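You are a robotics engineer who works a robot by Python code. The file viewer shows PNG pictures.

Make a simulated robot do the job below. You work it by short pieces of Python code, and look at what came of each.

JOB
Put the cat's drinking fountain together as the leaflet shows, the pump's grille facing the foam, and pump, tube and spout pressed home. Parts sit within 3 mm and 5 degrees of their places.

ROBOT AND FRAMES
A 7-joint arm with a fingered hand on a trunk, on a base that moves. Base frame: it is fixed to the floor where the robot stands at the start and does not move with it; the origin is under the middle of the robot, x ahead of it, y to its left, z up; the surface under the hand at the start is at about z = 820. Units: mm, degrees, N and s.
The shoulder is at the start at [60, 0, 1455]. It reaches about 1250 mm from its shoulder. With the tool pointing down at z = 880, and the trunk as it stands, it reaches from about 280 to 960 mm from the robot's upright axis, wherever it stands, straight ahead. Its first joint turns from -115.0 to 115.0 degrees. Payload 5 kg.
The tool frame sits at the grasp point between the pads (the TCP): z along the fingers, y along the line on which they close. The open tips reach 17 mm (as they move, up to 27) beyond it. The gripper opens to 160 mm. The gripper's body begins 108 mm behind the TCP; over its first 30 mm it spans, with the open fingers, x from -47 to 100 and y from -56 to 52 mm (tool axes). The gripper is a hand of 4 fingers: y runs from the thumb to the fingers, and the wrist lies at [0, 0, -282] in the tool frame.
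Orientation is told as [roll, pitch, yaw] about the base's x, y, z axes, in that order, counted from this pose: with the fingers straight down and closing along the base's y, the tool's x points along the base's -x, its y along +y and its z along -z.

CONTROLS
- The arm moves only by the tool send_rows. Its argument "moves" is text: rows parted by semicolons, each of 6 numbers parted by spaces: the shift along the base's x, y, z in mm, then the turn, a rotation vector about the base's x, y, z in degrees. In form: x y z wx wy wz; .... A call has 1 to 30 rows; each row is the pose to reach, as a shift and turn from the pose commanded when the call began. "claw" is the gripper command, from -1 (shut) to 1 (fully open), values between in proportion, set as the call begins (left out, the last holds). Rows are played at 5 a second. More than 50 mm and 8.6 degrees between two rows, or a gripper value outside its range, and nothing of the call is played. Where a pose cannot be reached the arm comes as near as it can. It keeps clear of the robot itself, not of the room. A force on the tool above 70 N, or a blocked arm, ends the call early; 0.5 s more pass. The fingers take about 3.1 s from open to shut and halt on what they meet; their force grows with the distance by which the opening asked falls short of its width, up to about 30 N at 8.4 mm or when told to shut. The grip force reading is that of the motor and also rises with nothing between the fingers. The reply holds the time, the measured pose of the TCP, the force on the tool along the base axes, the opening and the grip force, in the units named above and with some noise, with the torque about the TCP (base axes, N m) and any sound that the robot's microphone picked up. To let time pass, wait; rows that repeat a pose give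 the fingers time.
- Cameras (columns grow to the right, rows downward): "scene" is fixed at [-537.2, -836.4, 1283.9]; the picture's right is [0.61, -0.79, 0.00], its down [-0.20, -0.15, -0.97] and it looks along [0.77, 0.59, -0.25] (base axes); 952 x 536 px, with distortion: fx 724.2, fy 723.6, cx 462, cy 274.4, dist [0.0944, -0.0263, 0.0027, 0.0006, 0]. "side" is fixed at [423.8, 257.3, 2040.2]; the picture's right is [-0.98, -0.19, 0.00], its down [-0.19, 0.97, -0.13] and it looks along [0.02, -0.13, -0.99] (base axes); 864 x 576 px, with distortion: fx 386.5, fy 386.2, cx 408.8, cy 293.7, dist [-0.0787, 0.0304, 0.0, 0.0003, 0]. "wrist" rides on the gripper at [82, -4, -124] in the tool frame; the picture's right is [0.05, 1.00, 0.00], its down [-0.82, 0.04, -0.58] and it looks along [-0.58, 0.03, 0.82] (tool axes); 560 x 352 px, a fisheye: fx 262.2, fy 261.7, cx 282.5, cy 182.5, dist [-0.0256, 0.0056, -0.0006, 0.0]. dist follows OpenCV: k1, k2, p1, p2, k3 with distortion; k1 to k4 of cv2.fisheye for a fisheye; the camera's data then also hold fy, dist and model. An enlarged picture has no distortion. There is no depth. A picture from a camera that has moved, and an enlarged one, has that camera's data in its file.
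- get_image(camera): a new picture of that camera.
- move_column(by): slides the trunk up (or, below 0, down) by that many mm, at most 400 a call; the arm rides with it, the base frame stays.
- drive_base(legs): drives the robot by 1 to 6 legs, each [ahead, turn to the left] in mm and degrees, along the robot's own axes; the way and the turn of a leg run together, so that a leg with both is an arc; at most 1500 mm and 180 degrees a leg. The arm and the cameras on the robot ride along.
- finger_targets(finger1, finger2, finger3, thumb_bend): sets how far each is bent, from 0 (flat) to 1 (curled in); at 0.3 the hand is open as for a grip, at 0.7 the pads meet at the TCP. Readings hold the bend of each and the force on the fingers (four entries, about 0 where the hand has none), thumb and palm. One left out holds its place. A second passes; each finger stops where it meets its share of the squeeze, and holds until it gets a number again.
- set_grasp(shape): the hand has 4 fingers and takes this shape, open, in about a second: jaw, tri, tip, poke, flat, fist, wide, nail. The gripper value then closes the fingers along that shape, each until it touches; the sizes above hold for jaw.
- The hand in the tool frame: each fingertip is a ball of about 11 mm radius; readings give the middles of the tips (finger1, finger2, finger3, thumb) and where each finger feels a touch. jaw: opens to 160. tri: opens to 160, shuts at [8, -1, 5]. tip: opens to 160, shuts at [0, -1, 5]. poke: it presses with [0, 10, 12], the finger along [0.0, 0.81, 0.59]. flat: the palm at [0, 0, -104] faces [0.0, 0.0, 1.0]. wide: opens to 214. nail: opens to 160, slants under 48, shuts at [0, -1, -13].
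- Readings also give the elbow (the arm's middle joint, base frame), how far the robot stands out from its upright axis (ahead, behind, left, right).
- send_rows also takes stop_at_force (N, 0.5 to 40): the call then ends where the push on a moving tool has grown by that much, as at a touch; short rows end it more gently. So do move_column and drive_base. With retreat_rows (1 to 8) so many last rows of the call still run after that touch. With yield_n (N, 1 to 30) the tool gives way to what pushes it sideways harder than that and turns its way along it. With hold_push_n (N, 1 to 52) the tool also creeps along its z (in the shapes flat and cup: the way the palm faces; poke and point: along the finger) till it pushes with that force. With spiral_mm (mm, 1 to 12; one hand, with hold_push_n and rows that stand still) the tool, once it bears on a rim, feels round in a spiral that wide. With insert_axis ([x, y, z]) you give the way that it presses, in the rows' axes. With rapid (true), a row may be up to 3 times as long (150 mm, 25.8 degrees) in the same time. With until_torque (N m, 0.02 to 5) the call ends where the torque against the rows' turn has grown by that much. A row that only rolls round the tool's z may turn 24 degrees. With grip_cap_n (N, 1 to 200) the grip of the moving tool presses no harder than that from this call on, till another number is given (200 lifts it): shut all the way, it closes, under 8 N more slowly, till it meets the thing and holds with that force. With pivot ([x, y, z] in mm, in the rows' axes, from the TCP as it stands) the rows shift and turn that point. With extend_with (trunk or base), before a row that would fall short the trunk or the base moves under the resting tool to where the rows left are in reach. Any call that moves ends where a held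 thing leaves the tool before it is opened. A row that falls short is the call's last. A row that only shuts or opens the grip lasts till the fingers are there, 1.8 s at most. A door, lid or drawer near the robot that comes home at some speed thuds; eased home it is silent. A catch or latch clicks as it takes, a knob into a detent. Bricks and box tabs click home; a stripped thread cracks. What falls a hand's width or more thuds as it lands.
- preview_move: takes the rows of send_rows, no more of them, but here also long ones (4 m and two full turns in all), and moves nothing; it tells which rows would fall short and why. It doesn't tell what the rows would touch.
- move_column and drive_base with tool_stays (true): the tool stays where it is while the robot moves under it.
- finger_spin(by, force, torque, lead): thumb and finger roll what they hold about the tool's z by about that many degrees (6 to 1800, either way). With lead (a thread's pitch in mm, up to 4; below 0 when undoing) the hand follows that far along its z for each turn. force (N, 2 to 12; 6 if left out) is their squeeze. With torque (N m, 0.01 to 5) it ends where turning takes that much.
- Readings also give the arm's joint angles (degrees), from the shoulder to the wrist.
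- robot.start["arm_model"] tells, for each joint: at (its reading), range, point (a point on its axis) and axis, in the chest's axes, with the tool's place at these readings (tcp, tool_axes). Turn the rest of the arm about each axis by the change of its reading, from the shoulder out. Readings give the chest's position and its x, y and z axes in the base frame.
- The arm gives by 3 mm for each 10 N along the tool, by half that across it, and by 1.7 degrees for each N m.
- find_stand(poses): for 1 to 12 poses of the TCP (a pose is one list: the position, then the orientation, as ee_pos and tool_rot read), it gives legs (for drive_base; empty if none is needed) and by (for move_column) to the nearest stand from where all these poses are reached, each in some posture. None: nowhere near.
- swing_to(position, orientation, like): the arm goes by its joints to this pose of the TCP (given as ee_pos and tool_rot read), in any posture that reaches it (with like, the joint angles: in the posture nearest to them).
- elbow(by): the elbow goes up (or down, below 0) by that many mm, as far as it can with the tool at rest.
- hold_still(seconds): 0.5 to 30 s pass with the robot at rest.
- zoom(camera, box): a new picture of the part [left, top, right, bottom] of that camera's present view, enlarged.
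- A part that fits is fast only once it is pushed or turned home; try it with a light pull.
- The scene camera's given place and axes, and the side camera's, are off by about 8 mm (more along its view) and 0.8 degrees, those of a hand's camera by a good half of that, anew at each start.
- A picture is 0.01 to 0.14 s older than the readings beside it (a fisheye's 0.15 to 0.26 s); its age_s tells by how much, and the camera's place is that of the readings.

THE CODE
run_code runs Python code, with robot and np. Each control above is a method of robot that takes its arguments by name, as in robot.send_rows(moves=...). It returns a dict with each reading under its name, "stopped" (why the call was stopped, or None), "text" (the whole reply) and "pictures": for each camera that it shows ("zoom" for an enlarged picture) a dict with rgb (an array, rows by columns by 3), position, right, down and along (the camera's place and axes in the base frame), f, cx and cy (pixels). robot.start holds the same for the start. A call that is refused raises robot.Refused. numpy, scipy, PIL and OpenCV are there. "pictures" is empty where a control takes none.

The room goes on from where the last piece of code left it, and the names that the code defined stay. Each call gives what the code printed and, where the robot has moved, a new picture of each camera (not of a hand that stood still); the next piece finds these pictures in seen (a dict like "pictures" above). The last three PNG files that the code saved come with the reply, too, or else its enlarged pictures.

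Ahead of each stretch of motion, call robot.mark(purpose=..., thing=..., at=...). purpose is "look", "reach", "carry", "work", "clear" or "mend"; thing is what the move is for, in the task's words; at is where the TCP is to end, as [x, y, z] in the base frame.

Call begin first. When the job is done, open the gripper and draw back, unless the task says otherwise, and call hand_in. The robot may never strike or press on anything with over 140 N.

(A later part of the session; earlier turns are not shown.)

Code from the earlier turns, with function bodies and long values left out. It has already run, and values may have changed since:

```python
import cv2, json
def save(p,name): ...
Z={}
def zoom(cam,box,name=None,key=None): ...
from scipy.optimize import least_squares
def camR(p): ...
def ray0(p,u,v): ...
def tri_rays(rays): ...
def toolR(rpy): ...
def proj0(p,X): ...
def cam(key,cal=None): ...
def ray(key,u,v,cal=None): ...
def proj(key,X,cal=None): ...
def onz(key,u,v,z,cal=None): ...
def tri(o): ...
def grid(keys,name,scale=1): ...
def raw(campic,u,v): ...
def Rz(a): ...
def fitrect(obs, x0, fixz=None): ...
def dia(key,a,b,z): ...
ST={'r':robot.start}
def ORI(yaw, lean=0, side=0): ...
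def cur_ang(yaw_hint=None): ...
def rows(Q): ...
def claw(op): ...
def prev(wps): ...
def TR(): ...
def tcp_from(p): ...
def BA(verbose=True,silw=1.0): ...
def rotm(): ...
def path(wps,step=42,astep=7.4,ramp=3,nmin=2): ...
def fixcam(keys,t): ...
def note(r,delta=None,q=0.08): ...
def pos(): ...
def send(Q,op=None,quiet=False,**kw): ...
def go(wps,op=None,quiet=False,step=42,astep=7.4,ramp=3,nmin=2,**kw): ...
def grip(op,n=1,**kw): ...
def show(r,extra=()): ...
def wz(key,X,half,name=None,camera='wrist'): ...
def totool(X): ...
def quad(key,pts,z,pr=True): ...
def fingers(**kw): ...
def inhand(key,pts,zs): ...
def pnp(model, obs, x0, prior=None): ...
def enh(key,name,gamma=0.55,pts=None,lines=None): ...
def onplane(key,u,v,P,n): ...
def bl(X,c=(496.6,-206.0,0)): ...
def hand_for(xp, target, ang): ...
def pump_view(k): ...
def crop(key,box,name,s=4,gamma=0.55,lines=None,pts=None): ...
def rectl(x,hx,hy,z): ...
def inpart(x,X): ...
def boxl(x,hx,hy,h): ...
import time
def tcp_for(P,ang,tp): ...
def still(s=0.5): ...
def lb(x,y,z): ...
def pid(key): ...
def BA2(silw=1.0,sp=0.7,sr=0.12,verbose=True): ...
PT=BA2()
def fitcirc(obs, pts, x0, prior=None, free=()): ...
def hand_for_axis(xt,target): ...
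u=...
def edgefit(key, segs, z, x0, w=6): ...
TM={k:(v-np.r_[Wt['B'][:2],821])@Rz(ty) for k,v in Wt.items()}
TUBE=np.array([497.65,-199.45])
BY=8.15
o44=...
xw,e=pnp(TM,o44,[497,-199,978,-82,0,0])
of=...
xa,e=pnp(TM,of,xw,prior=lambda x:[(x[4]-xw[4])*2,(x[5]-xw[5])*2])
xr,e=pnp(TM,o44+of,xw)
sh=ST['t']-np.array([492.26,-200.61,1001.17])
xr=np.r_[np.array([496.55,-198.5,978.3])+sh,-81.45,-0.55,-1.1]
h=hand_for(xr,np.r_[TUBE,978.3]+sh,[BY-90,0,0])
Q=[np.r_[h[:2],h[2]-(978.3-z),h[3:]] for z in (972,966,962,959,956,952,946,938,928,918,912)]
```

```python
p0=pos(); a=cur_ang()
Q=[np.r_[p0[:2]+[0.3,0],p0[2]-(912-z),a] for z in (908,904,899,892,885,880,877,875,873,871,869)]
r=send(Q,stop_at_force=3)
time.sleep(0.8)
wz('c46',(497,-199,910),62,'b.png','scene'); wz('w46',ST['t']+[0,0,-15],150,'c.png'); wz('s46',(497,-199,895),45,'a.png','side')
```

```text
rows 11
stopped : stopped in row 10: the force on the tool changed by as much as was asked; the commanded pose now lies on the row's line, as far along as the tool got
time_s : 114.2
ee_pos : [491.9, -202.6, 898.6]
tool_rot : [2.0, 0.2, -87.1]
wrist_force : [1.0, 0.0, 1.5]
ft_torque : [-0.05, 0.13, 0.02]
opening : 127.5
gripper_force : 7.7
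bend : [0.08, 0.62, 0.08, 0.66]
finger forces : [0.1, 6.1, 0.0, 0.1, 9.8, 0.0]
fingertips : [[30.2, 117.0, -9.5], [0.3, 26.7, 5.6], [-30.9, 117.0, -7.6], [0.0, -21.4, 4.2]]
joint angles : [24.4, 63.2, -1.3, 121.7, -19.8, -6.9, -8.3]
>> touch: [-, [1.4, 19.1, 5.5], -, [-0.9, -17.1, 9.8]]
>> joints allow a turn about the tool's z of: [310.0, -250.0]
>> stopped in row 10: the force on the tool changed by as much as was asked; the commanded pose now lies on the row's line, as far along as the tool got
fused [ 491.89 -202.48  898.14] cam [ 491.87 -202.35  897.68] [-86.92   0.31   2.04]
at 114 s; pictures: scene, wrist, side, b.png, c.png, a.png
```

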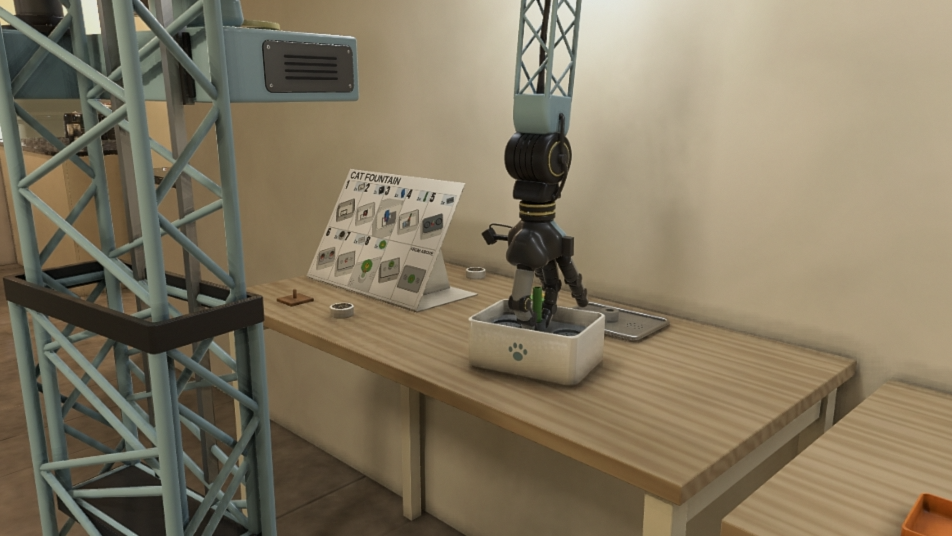

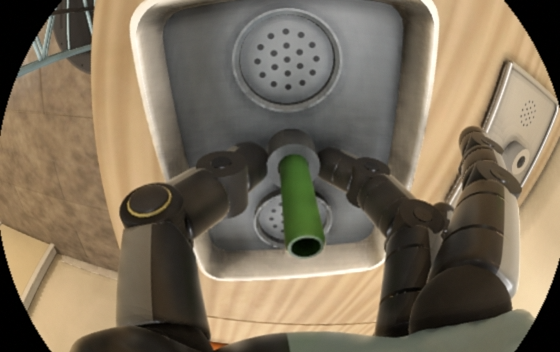

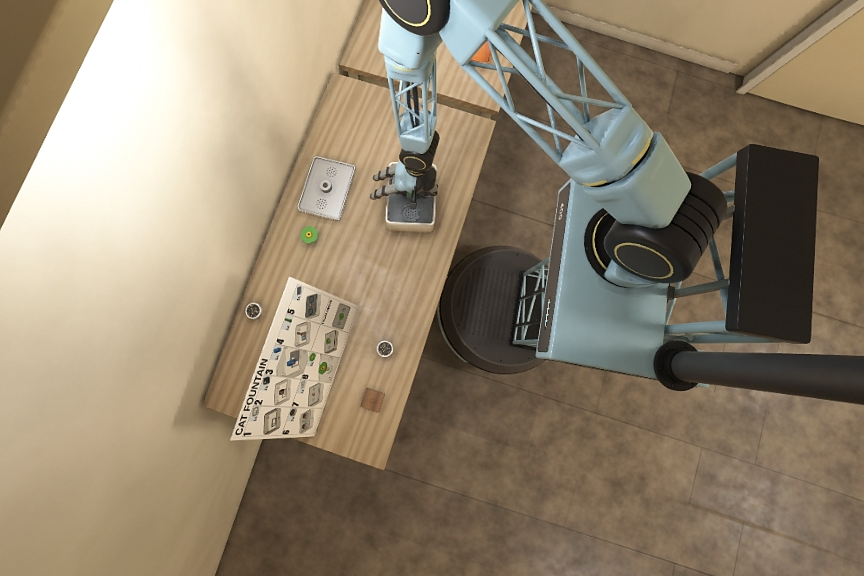

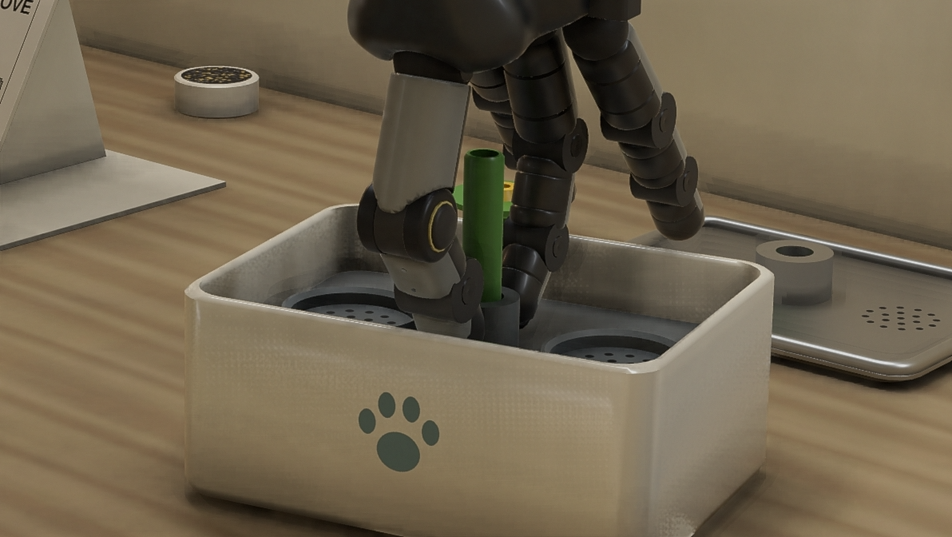

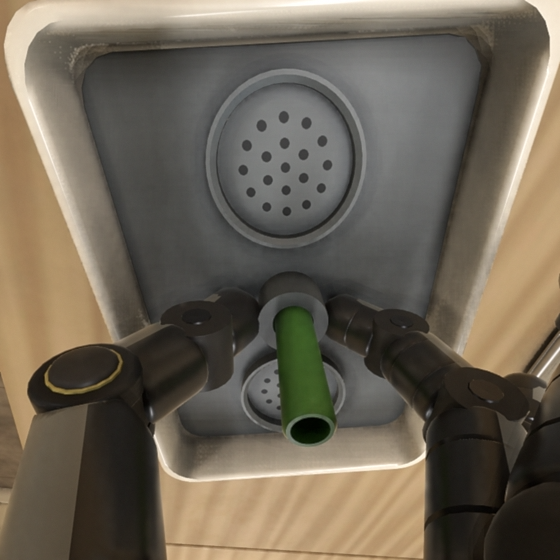

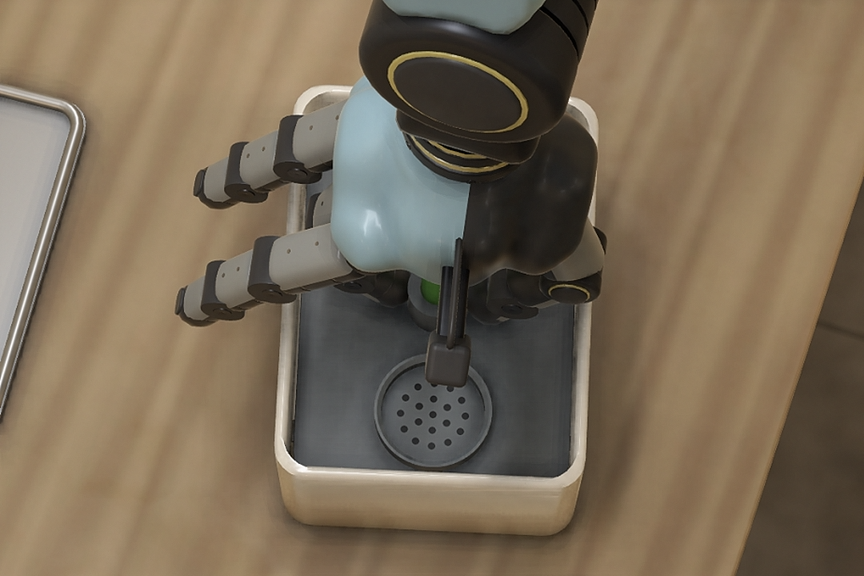

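```python
robot.mark(purpose='clear',thing='tray',at=[492,-195,990])
p0=pos(); a=cur_ang()
r=send([np.r_[p0+[0,0,0.4],a],np.r_[p0+[0,0,0.6],a],np.r_[p0+[0,0,1.5],a]],op=48,quiet=True); print(r['opening'],r['finger forces'],r['wrist_force'])
F1=PT['f1']
if max(r['finger forces'])<1:
    robot.mark(purpose='reach',thing='filter',at=[488.2,279.3,840])
    r=go([(494,-201,945,-86,0,1.5),(495,-170,1000,-80,0,1),(490,130,975,-45,0,1),(488.3,265,915,-36,0,1),(F1[0],F1[1],875,-35,0,1)],op=68,step=42,ramp=2)
    time.sleep(0.6)
    wz('w47',F1,60,'a.png'); wz('s47',(497,-199,895),42,'b.png','side'); wz('c47',F1+[0,0,20],45,'c.png','scene'); print(proj('w47',F1))
```

```text
49.8 [0.0, 0.1, 0.0, 0.1, 0.0, 0.0] [0.2, -0.2, 0.0]
rows 16
stopped : None
time_s : 120.2
ee_pos : [490.4, 279.3, 873.9]
tool_rot : [1.3, 0.1, -35.2]
wrist_force : [-1.2, -1.4, -0.9]
ft_torque : [0.03, 0.01, -0.01]
opening : 67.2
gripper_force : 0.1
bend : [0.02, 0.53, 0.02, 0.53]
finger forces : [0.0, 0.0, 0.0, 0.0, 0.1, 0.0]
fingertips : [[30.0, 125.7, -14.4], [-0.3, 43.4, 6.6], [-29.6, 124.1, -15.0], [0.1, -46.4, 3.7]]
joint angles : [-32.8, 66.3, -0.1, 114.9, -13.8, -2.4, -8.2]
>> joints allow a turn about the tool's z of: [290.0, -260.0]
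fused [489.39 279.29 874.35] cam [490.   279.25 873.9 ] [-35.12   0.08   1.27]
[285.81 301.  ]
at 120 s; pictures: scene, wrist, side, a.png, b.png, c.png
```

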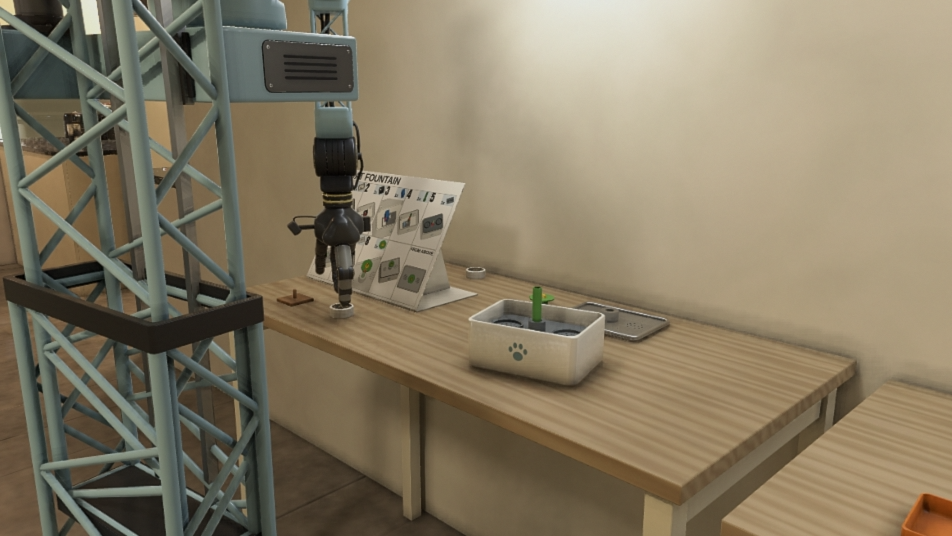

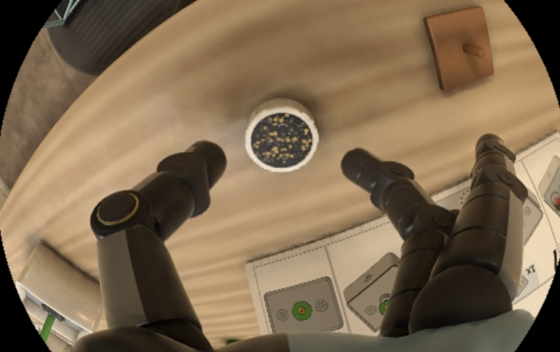

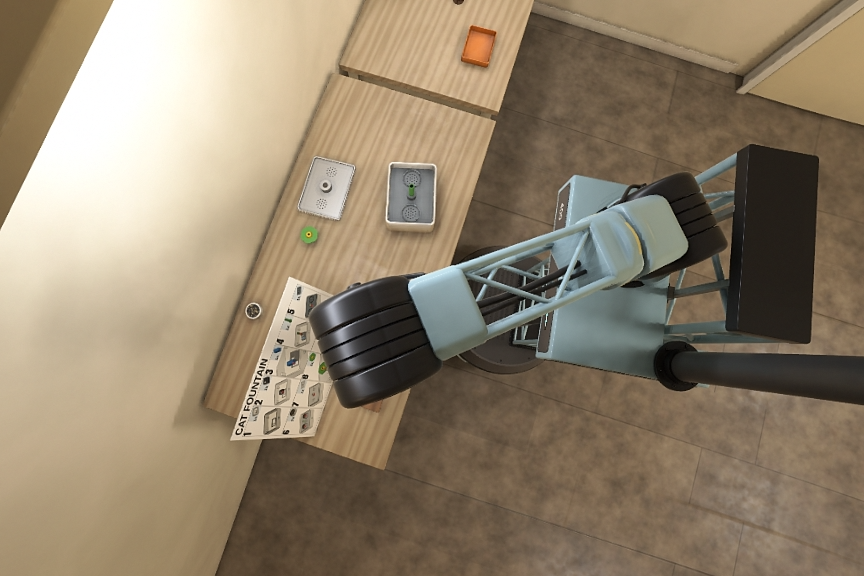

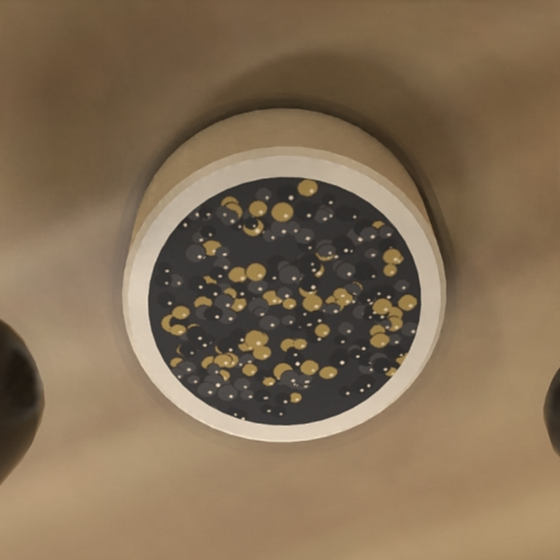

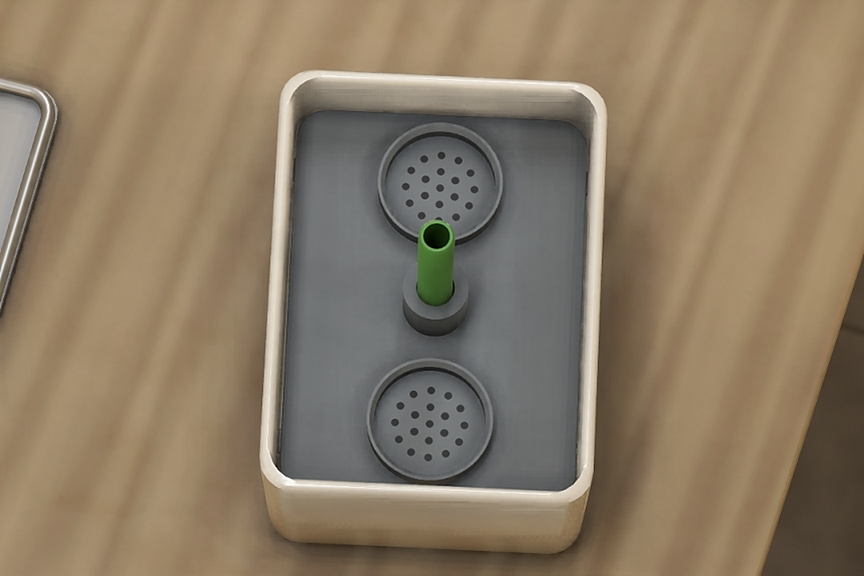

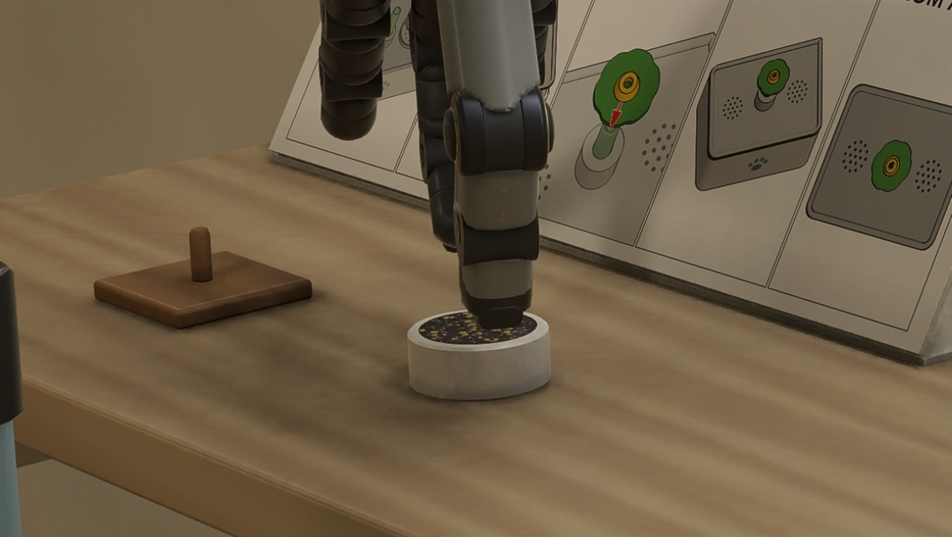

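```python
import inspect
print(pos(), ST['t'], cur_ang())
print(ST.keys())
print(PT)
```

```text
[489.39 279.29 874.35] [489.39 279.29 874.35] [-35.12   0.08   1.27]
dict_keys(['r', 't', 'R', 'var', 'cmd'])
{'tray_boss': array([ 501.5 , -424.6 ,  846.39]), 'tray_near': array([ 445.65, -413.17,  825.86]), 'tray_far': array([ 557.14, -435.99,  825.82]), 'lid_boss': array([ 780.16, -197.88,  848.  ]), 'lid_hm': array([ 775.85, -254.91,  827.87]), 'lid_hp': array([ 783.59, -140.6 ,  828.  ]), 'spout': array([795.32, -27.64, 847.24]), 'tube_top': array([495.86, 439.26, 920.01]), 'nipple': array([495.84, 526.7 , 867.15]), 'apex': array([498.44, 507.48, 855.78]), 'f1': array([488.22, 279.3 , 839.74]), 'f2': array([915.18, 242.94, 839.77]), 'foam': array([756.7 ,  92.11, 853.53]), 'standA': array([521.09, 406.29, 827.08]), 'standB': array([462.86, 413.75, 827.15]), 'tabN': array([ 267.56, -548.21,  819.93]), 'tabF': array([ 860.49, -623.61,  819.96]), 'pumpfoot': array([480.41, 502.79, 820.05]), 'standC': array([469.98, 472.45, 826.7 ]), 'standD': array([528.53, 464.78, 828.07]), 'triL': array([506.78, 519.69, 855.45]), 'triR': array([486.98, 516.91, 855.96]), 'frA': array([ 479.62, -234.12,  839.49]), 'frB': array([ 468.5 , -162.89,  839.46]), 'N2': array([517.99, 340.76, 867.15]), 'A2': array([501.29, 330.51, 856.01]), 'pN10': array([ 496.58, -204.13,  942.15]), 'frC': array([ 512.75, -156.33,  839.47]), 'Nb': array([ 497.35, -205.72,  879.67]), 'Ab': array([ 494.69, -186.43,  867.37]), 'standA2': array([521.57, 406.08, 824.89])}
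at 120 s; pictures: none, as the robot has not moved
```

```python
from PIL import Image
for c in ['scene','side','wrist']:
    r=robot.get_image(camera=c); Image.fromarray(r['pictures'][c]['rgb']).save('now_%s.png'%c)
```

```text
at 120 s; pictures: now_scene.png, now_side.png, now_wrist.png
```

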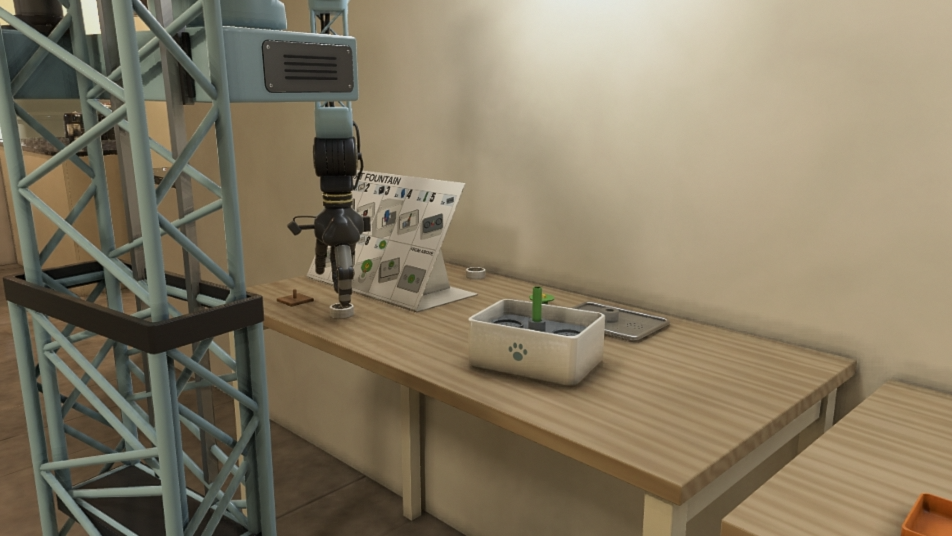

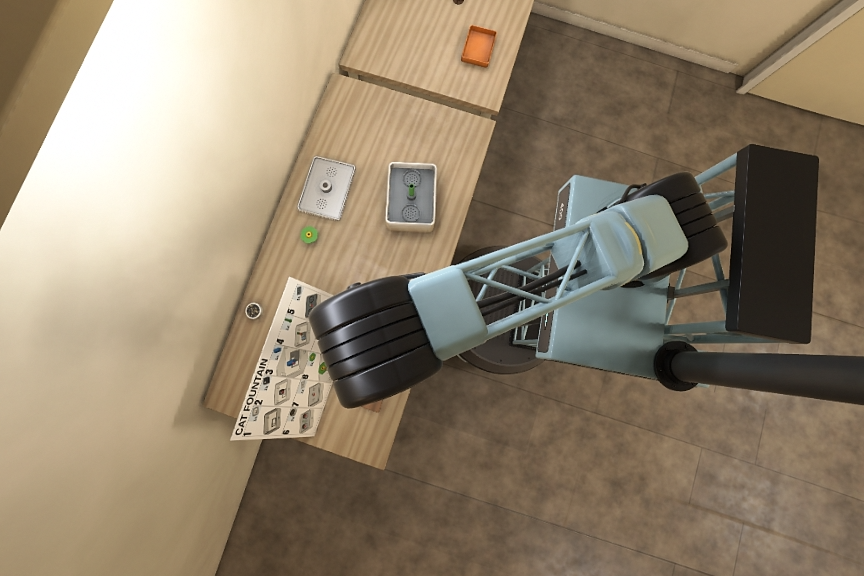

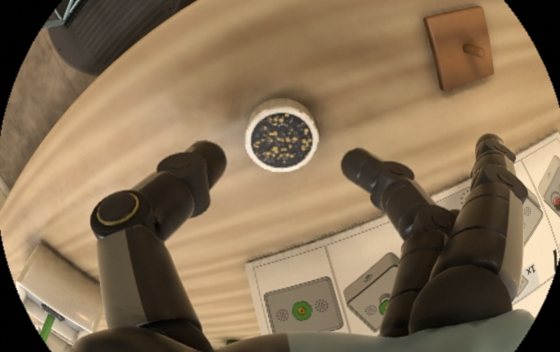

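```python
print(np.array(ST['r']['fingertips']))
robot.mark(purpose='reach',thing='filter',at=[489,279,841])
r=go([[489.0,279.5,841.0,-35,0,1.2]],step=14,stop_at_force=2.5)
import time; time.sleep(0.5)
wz('w48',[488.2,279.3,835],80,'w48')
wz('c48',[488.2,279.3,840],22,'c48',camera='scene')
print(np.array(ST['r']['fingertips']))
```

```text
[[ 30.  125.7 -14.4]
 [ -0.3  43.4   6.6]
 [-29.6 124.1 -15. ]
 [  0.1 -46.4   3.7]]
rows 5
stopped : None
time_s : 122.2
ee_pos : [488.3, 280.9, 842.0]
tool_rot : [0.9, -0.4, -34.7]
wrist_force : [-0.2, 0.9, -0.4]
ft_torque : [0.02, 0.0, -0.02]
opening : 67.2
gripper_force : 0.1
bend : [0.02, 0.53, 0.02, 0.53]
finger forces : [0.1, 0.1, 0.0, 0.0, 0.0, 0.1]
fingertips : [[30.0, 125.7, -14.4], [-0.3, 43.4, 6.6], [-29.6, 124.1, -15.0], [0.1, -46.4, 3.7]]
joint angles : [-34.0, 70.1, -0.9, 112.5, -13.5, -3.7, -8.1]
>> joints allow a turn about the tool's z of: [310.0, -260.0]
fused [488.57 279.96 841.42] cam [487.65 280.29 842.01] [-34.67  -0.36   1.05]
Traceback (most recent call last):
  File "code24", line 45, in wz
    q=_wz(key,X,half,name,camera)
  File "code14", line 13, in wz
    q=zoom(camera,box,name,key); q['ee']=pos(); q['rot']=rotm(); q['tips']=np.array(ST['r']['fingertips']); return q
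  File "code3", line 5, in zoom
    if name: save(p,name)
             ~~~~^^^^^^^^
  File "code1", line 4, in save
    def save(p,name): Image.fromarray(p['rgb']).save(name)
                      ~~~~~~~~~~~~~~~~~~~~~~~~~~~~~~^^^^^^
ValueError: unknown file extension:
at 122 s; pictures: scene, wrist, side, 489_zoom.png
```

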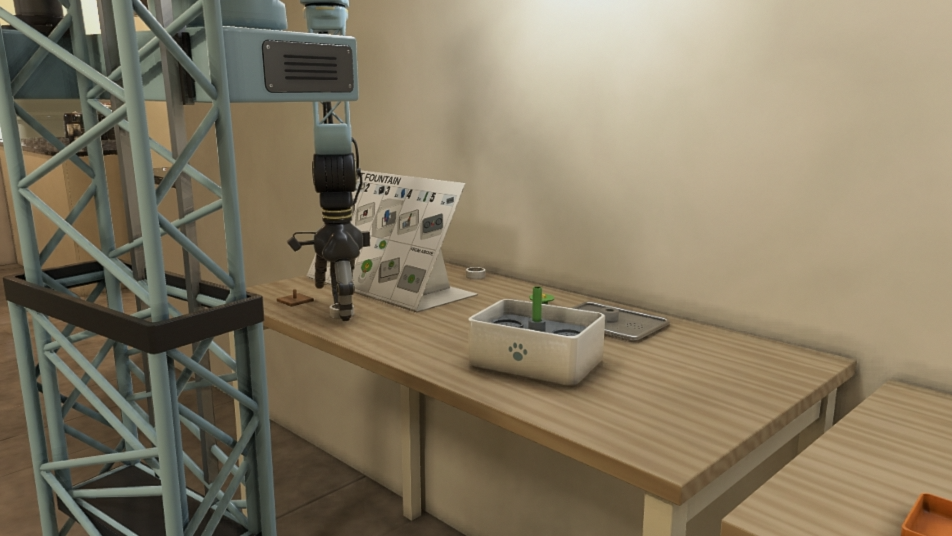

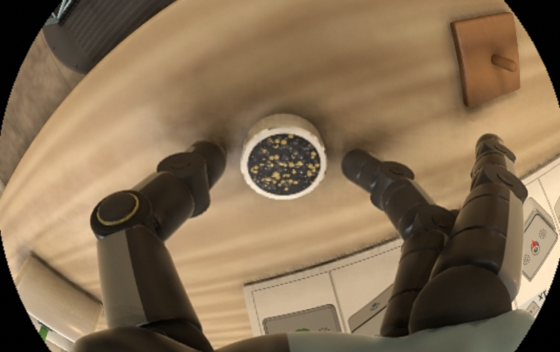

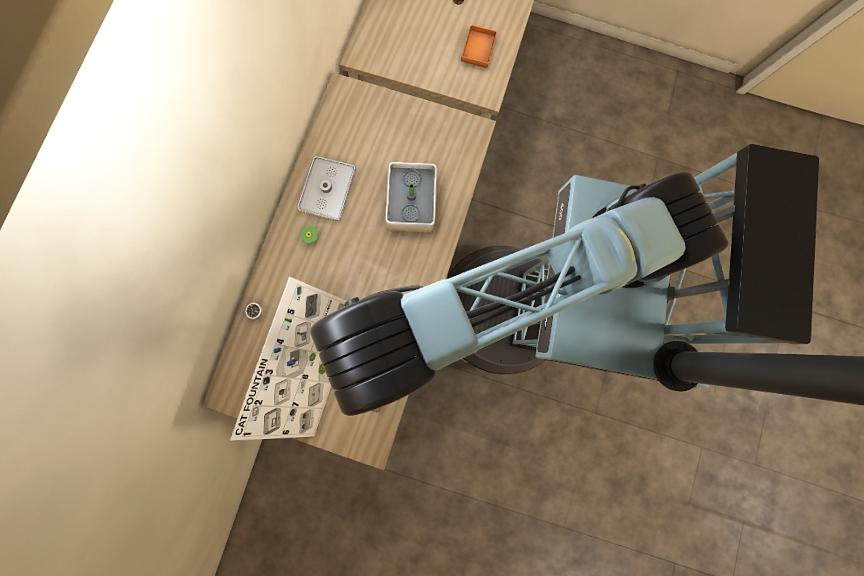

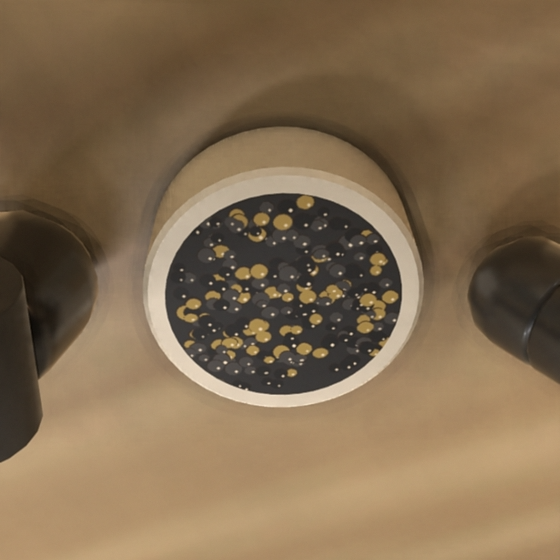

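```python
q=wz('w48',[488.2,279.3,835],80,'w48.png')
for uv in [(165,293),(400,293),(283,193),(283,395),(148,290),(418,290),(283,176),(283,407)]:
    X=onz('w48',*uv,839.7); print(uv,X.round(1),totool(X).round(1))
```

```text
(165, 293) [475.5 263.1 839.7] [  1.1 -21.3   1.3]
(400, 293) [498.  298.  839.7] [ 2.5 20.2  2.1]
(283, 193) [470.5 290.6 839.7] [20.9 -1.5  1.6]
(283, 395) [506.3 268.5 839.7] [-21.1   0.6   1.9]
(148, 290) [473.4 261.  839.7] [  1.7 -24.3   1.3]
(418, 290) [499.2 301.  839.7] [ 3.2 23.3  2.1]
(283, 176) [468.  292.2 839.7] [23.9 -1.7  1.5]
(283, 407) [508.9 266.9 839.7] [-24.1   0.7   1.9]
at 122 s; pictures: w48.png
```

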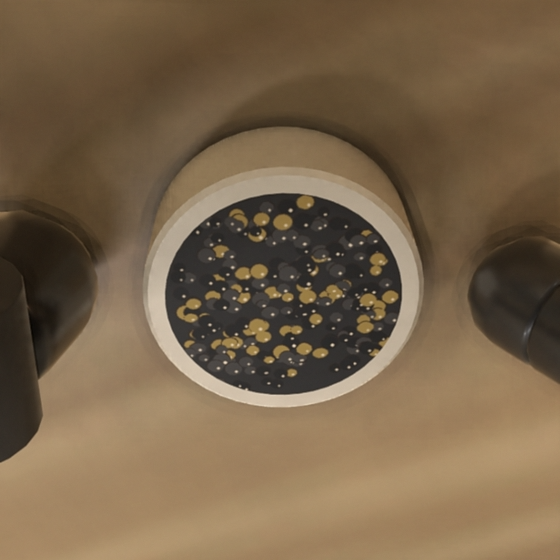

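```python
robot.mark(purpose='reach',thing='filter',at=[489,280,840.5])
p=pos(); a=cur_ang()
Q=[[p[0],p[1],p[2]-0.9,*a]]*3
r=send(Q,op=0,grip_cap_n=5)
time.sleep(0.5)
q=wz('w49',[488.2,279.3,835],80,'w49.png')
```

```text
rows 3
stopped : None
time_s : 124.3
ee_pos : [490.0, 280.2, 840.4]
tool_rot : [0.9, -0.4, -34.7]
wrist_force : [-0.3, 0.0, -0.5]
ft_torque : [-0.02, -0.04, 0.0]
opening : 43.6
gripper_force : 5.2
bend : [0.19, 0.59, 0.2, 0.59]
finger forces : [0.0, 5.0, 0.1, 0.1, 4.7, 0.1]
fingertips : [[30.3, 104.6, -0.3], [-0.8, 31.8, 6.6], [-30.5, 102.7, 0.2], [-0.5, -35.9, 3.9]]
joint angles : [-34.0, 70.2, -0.9, 112.4, -13.5, -3.8, -8.1]
>> mean force: [-0.13, 0.17, -0.12]
>> touch: [-, [-0.2, 23.7, 6.3], -, [0.1, -24.8, 4.3]]
>> joints allow a turn about the tool's z of: [310.0, -260.0]
fused [488.73 279.84 840.53] cam [488.14 278.96 840.72] [-34.57  -0.3    0.98]
at 124 s; pictures: scene, wrist, side, w49.png
```

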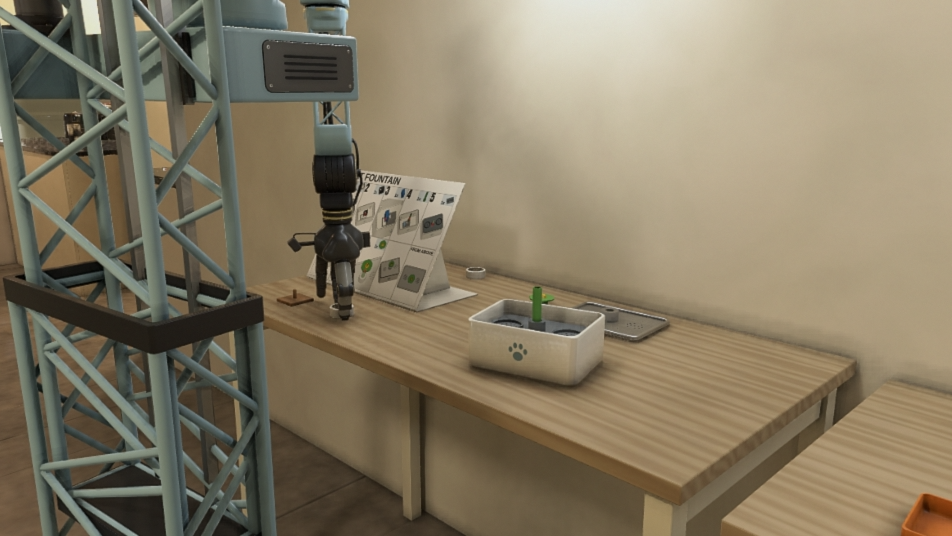

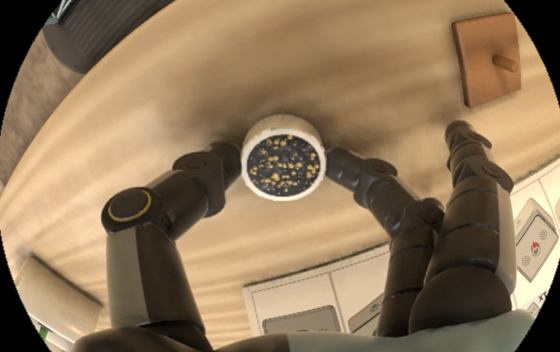

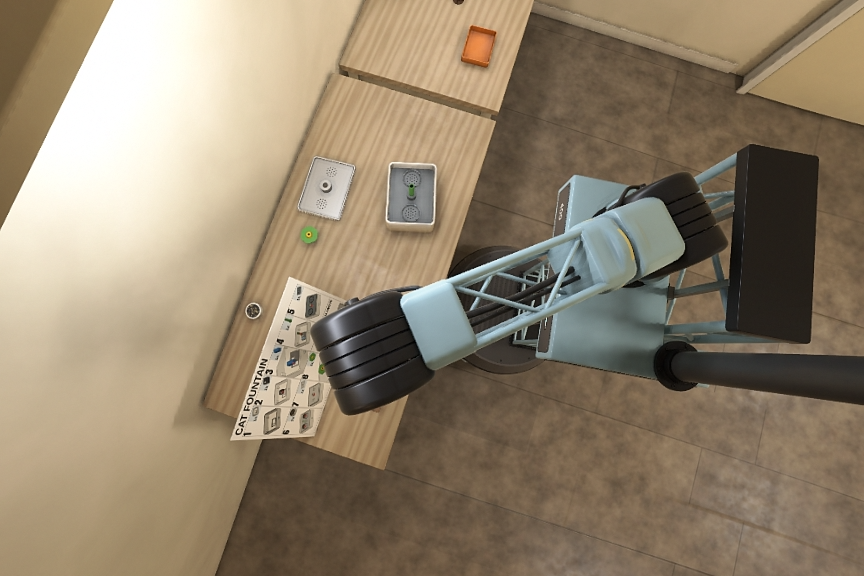

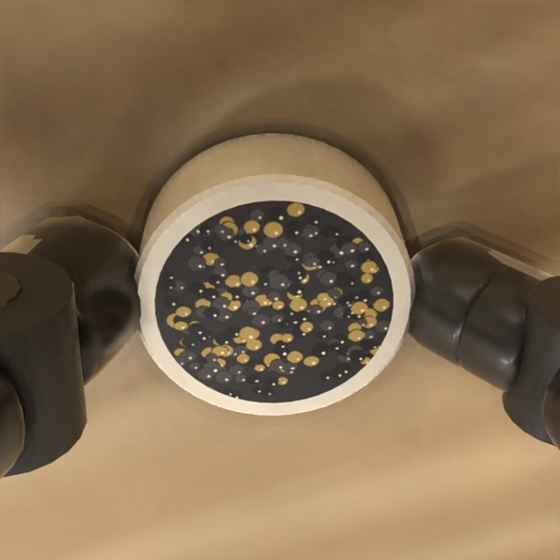

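```python
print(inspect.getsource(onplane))
q=wz('w50',ST['t']+TR()@np.array([0,-60,-15]),70,'w50.png')
q=wz('w51',ST['t']+TR()@np.array([0,60,-15]),70,'w51.png')
for uv in [(429.5,424),(440,188)]: print(onz('s47',*uv,880.4))
u=np.array([np.cos(np.radians(98.15)),np.sin(np.radians(98.15)),0]); print(TUBE, TUBE+56.8*u, TUBE-56.8*u)
def grid(key,name,xs=0,ys=range(-110,111,10),zs=range(-70,31,10)):
    im=Z[key]['rgb'].copy(); im=np.clip((im/255.)**0.6*255,0,255).astype(np.uint8)
    for y in ys:
        for z in zs:
            try: uv=proj(key,ST['t']+TR()@np.array([xs,y,z]))
            except Exception as e: continue
            u_,v_=int(round(uv[0])),int(round(uv[1]))
            if 0<=u_<im.shape[1] and 0<=v_<im.shape[0]:
                cv2.circle(im,(u_,v_),2,(255,0,0) if (z==0 or y in(-70,70)) else (0,255,255),-1)
    Image.fromarray(im).save(name)
grid('w50','w50.png'); grid('w51','w51.png')
```

```text
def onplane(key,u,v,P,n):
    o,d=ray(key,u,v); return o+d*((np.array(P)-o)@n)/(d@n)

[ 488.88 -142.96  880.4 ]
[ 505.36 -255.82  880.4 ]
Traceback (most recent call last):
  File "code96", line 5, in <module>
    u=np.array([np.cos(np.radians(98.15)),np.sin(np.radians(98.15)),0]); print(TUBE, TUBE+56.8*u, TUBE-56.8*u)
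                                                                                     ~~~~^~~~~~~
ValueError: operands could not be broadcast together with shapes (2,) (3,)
at 124 s; pictures: w50.png, w51.png
```

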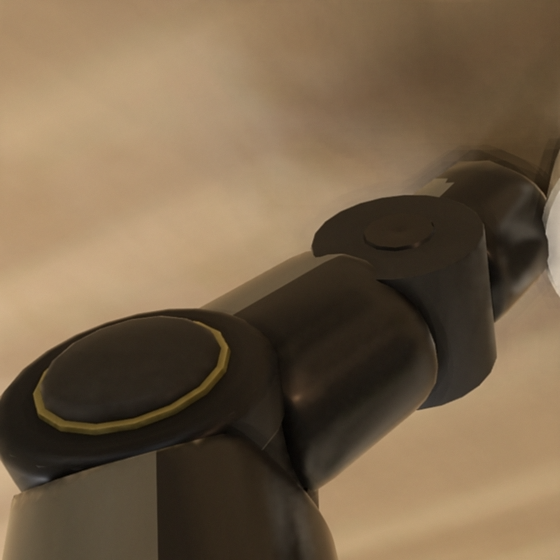

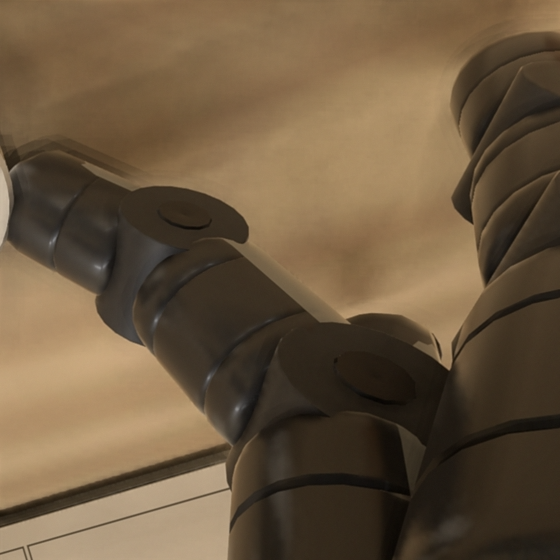

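```python
def tp(key,u,v,x): 
    return totool(onplane(key,u,v,ST['t']+TR()@np.array([x,0,0]),TR()[:,0])).round(1)
for k,u_,v_ in [('w50',398,236),('w50',313,245),('w50',398,196),('w50',486,230),('w50',131,380),('w50',0,420),('w50',150,312),('w50',275,380),('w51',185,217),('w51',248,228),('w51',170,186),('w51',119,207),('w51',373,381),('w51',279,355),('w51',340,323)]:
    print(k,u_,v_,tp(k,u_,v_,11),tp(k,u_,v_,13))
print(tp('w50',480,160,0),tp('w50',440,175,0),tp('w51',55,150,0),tp('w51',110,170,0), tp('w50',205,305,5))
```

```text
w50 398 236 [ 11.  -45.4 -16.2] [ 13.  -44.2 -19.5]
w50 313 245 [ 11.  -57.4 -19.8] [ 13.  -55.9 -22.9]
w50 398 196 [ 11.  -49.   -3.2] [ 13.  -47.7  -6.8]
w50 486 230 [ 11.  -32.1 -13.4] [ 13.  -31.3 -16.7]
w50 131 380 [ 11.  -67.8 -51.7] [ 13.  -66.  -53.9]
w50 0 420 [ 11.  -78.5 -59. ] [ 13.  -76.3 -61. ]
w50 150 312 [ 11.  -72.6 -38.1] [ 13.  -70.6 -40.7]
w50 275 380 [ 11.  -50.9 -50.9] [ 13.  -49.6 -53.1]
w51 185 217 [ 11.   49.8 -13.3] [ 13.   48.2 -16.7]
w51 248 228 [ 11.   59.5 -16.1] [ 13.   57.5 -19.4]
w51 170 186 [11.  50.6 -2.8] [13.  48.9 -6.4]
w51 119 207 [ 11.   39.2 -10.9] [ 13.   37.9 -14.3]
w51 373 381 [ 11.   61.4 -52.2] [ 13.   59.4 -54.4]
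w51 279 355 [ 11.   51.1 -47.8] [ 13.   49.4 -50.1]
w51 340 323 [ 11.   62.9 -40.5] [ 13.   60.8 -43.1]
[ -0.  -43.1  34.3] [  0.  -50.   26.5] [ 0.  38.4 31.7] [ 0.  48.6 23.3] [  5.  -71.7 -28.2]
at 124 s; pictures: none, as the robot has not moved
```

```python
def ellfit(key,seed_box,thr=None,dark=True):
    # outline of the dark granule face
    im=Z[key]['rgb'].astype(np.float32); g=cv2.GaussianBlur(im.min(2),(0,0),0.8)
    m=(g>120).astype(np.uint8)
    cs,h=cv2.findContours(m,cv2.RETR_CCOMP,cv2.CHAIN_APPROX_NONE)
    best=None
    for c,hh in zip(cs,h[0]):
        if hh[3]>=0 and cv2.pointPolygonTest(c,seed_box,False)>0 and (best is None or len(c)>len(best)): best=c
    return best[:,0,:].astype(float)
def circ_on_z(key,pts,z):
    P=np.array([onz(key,u,v,z)[:2] for u,v in pts]); s=least_squares(lambda x:np.linalg.norm(P-x[:2],axis=1)-x[2],[*P.mean(0),20],loss='soft_l1',f_scale=0.2); return s.x,np.std(s.fun)
c=ellfit('w49',(274,302)); x,e=circ_on_z('w49',c[::8],839.7); print(len(c),x,e)
FT=totool([x[0],x[1],839.7]); print('filter top in tool',FT)
A1=[-81.85,-0.3,1.0]
DP=np.array([489.2,-143.1]); DM=np.array([505.5,-255.8])
t=tcp_for([*DP,880.4+19.2+28],A1,FT); print(t)
robot.mark(purpose='carry',thing='filter',at=[round(t[0]),round(t[1]),900])
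p=pos()
r=go([[p[0],p[1]-6,875,-36,-0.3,1.0],[488,170,945,-52,-0.3,1.0],[488,-30,965,-74,-0.3,1.0],[t[0],t[1]+8,950,-81.85,-0.3,1.0],t],step=36)
time.sleep(0.5)
q=wz('w52',[*DP,890],90,'w52.png')
```

```text
638 [488.58 279.11  21.18] 0.06404459081331165
filter top in tool [-0.28 -0.7   0.82]
[ 489.83 -142.72  928.43  -81.85   -0.3     1.  ]
rows 17
stopped : None
time_s : 128.2
ee_pos : [489.4, -142.7, 929.0]
tool_rot : [1.4, -0.3, -82.1]
wrist_force : [0.3, -0.3, -0.4]
ft_torque : [0.04, -0.01, 0.02]
opening : 43.7
gripper_force : 4.6
bend : [0.22, 0.59, 0.22, 0.59]
finger forces : [0.1, 4.7, 0.0, 0.0, 4.8, 0.0]
fingertips : [[29.8, 100.8, 0.9], [-0.8, 31.8, 6.6], [-29.6, 101.3, 1.8], [-0.5, -35.9, 3.9]]
joint angles : [16.2, 59.5, -2.5, 126.7, -18.0, -7.9, -7.3]
>> touch: [-, [-0.8, 23.7, 5.3], -, [0.1, -24.3, 3.8]]
>> joints allow a turn about the tool's z of: [310.0, -250.0]
fused [ 489.5  -143.03  928.49] cam [ 489.06 -143.86  928.06] [-82.14  -0.31   1.24]
at 128 s; pictures: scene, wrist, side, w52.png
```

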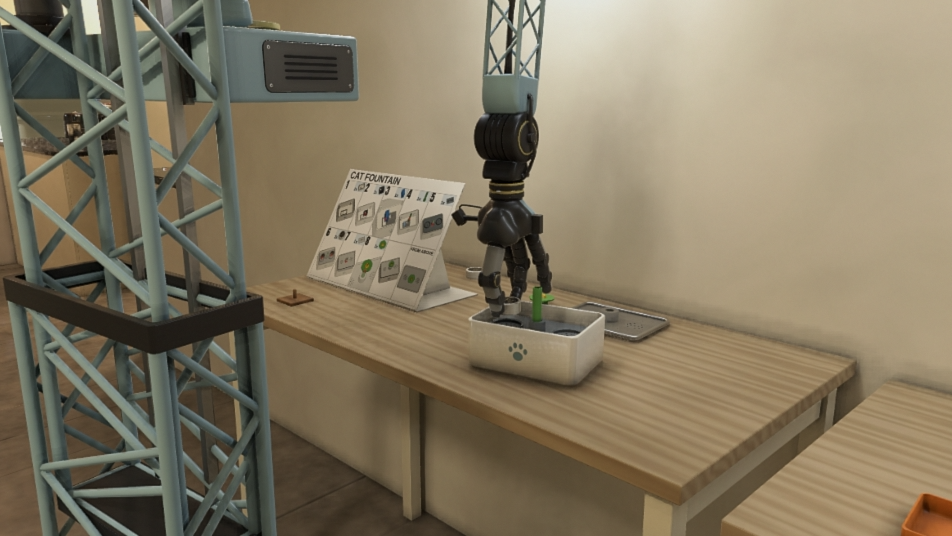

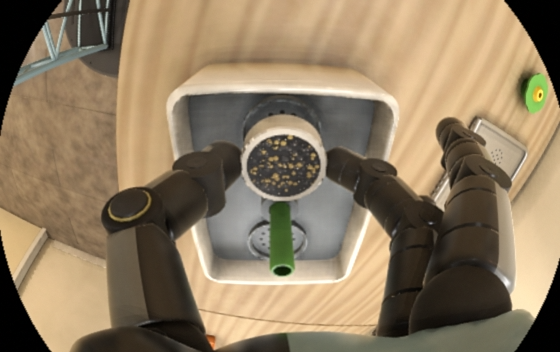

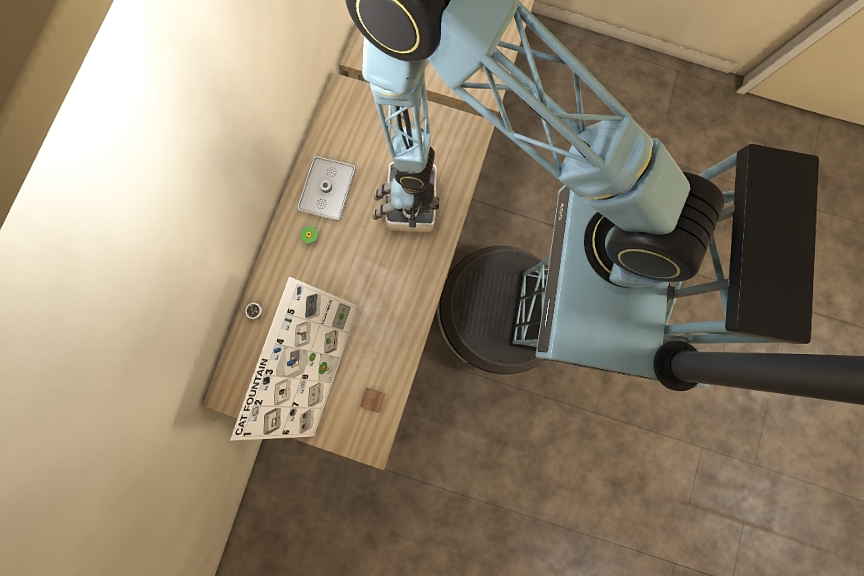

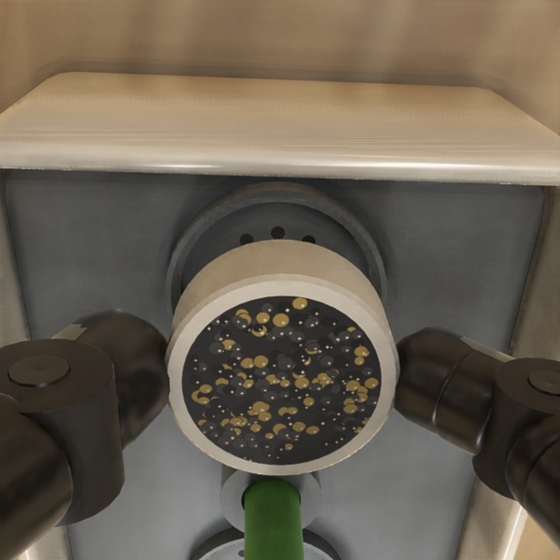

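```python
def overlay(key,circs,name,gamma=0.6,scale=2):
    im=Z[key]['rgb'].copy(); im=np.clip((im/255.)**gamma*255,0,255).astype(np.uint8); im=cv2.resize(im,None,fx=scale,fy=scale,interpolation=cv2.INTER_CUBIC)
    for (C,R_,col) in circs:
        for a in np.radians(np.arange(0,360,8)):
            uv=np.array(proj(key,np.array(C)+R_*np.array([np.cos(a),np.sin(a),0])))[:2]; uv=(uv+0.5)*scale-0.5
            cv2.circle(im,(int(round(uv[0])),int(round(uv[1]))),1,col,-1)
    Image.fromarray(im).save(name)
q=wz('w53',[*DP,890],55,'w53.png')
Fc=ST['t']+TR()@FT; print(Fc)
overlay('w53',[([*DP,887.4],26.7,(255,0,0)),([*DP,887.4],29,(255,255,0)),([*DP,880.4],26.7,(0,255,0)),(Fc,21.18,(0,255,255)),(Fc-[0,0,19.2],25.25,(0,0,255))],'o53.png')
```

```text
[ 488.87 -143.4   927.65]
at 128 s; pictures: w53.png, o53.png
```

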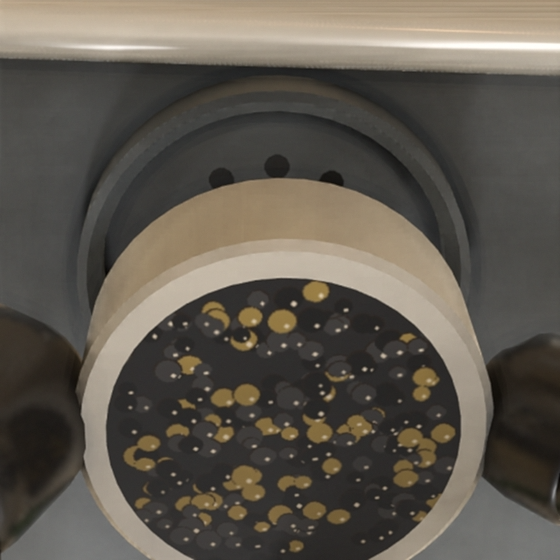

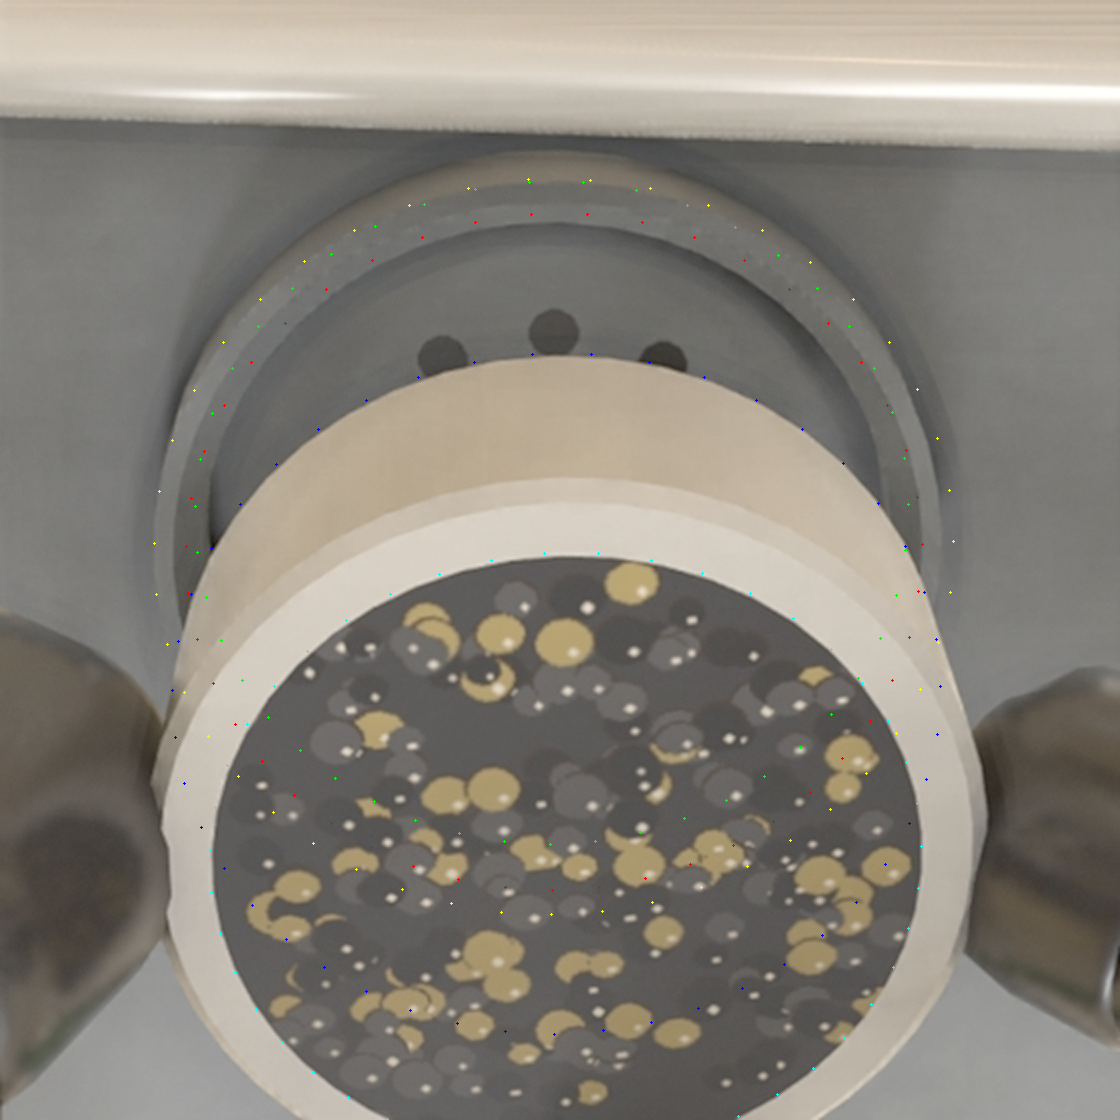

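```python
p=pos(); a=cur_ang()
robot.mark(purpose='carry',thing='filter',at=[489.5,-143,900])
Q=[[p[0],p[1]+0.2,z,*a] for z in [921,914,910,907,905,903,901.5,900,899]]
r=send(Q,stop_at_force=2.0)
time.sleep(0.5)
q=wz('w54',[*DP,890],60,'w54.png')
```

```text
rows 9
stopped : stopped in row 9: the force on the tool changed by as much as was asked; the commanded pose now lies on the row's line, as far along as the tool got
time_s : 130.8
ee_pos : [490.6, -143.0, 901.4]
tool_rot : [1.3, -0.4, -82.2]
wrist_force : [0.2, -1.2, 1.0]
ft_torque : [0.02, -0.01, 0.0]
opening : 43.6
gripper_force : 4.9
bend : [0.22, 0.59, 0.22, 0.59]
finger forces : [0.1, 5.4, 0.1, 0.0, 5.7, 0.1]
fingertips : [[29.8, 100.8, 0.9], [-0.8, 31.8, 6.6], [-29.6, 101.3, 1.8], [-0.5, -35.9, 3.9]]
joint angles : [15.6, 63.0, -2.9, 124.6, -17.6, -9.4, -7.2]
>> touch: [-, [-0.8, 23.9, 8.4], -, [-0.3, -26.0, 5.7]]
>> joints allow a turn about the tool's z of: [310.0, -250.0]
>> stopped in row 9: the force on the tool changed by as much as was asked; the commanded pose now lies on the row's line, as far along as the tool got
fused [ 489.74 -143.45  901.24] cam [ 488.88 -143.91  901.07] [-82.16  -0.3    1.4 ]
at 131 s; pictures: scene, wrist, side, w54.png
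```

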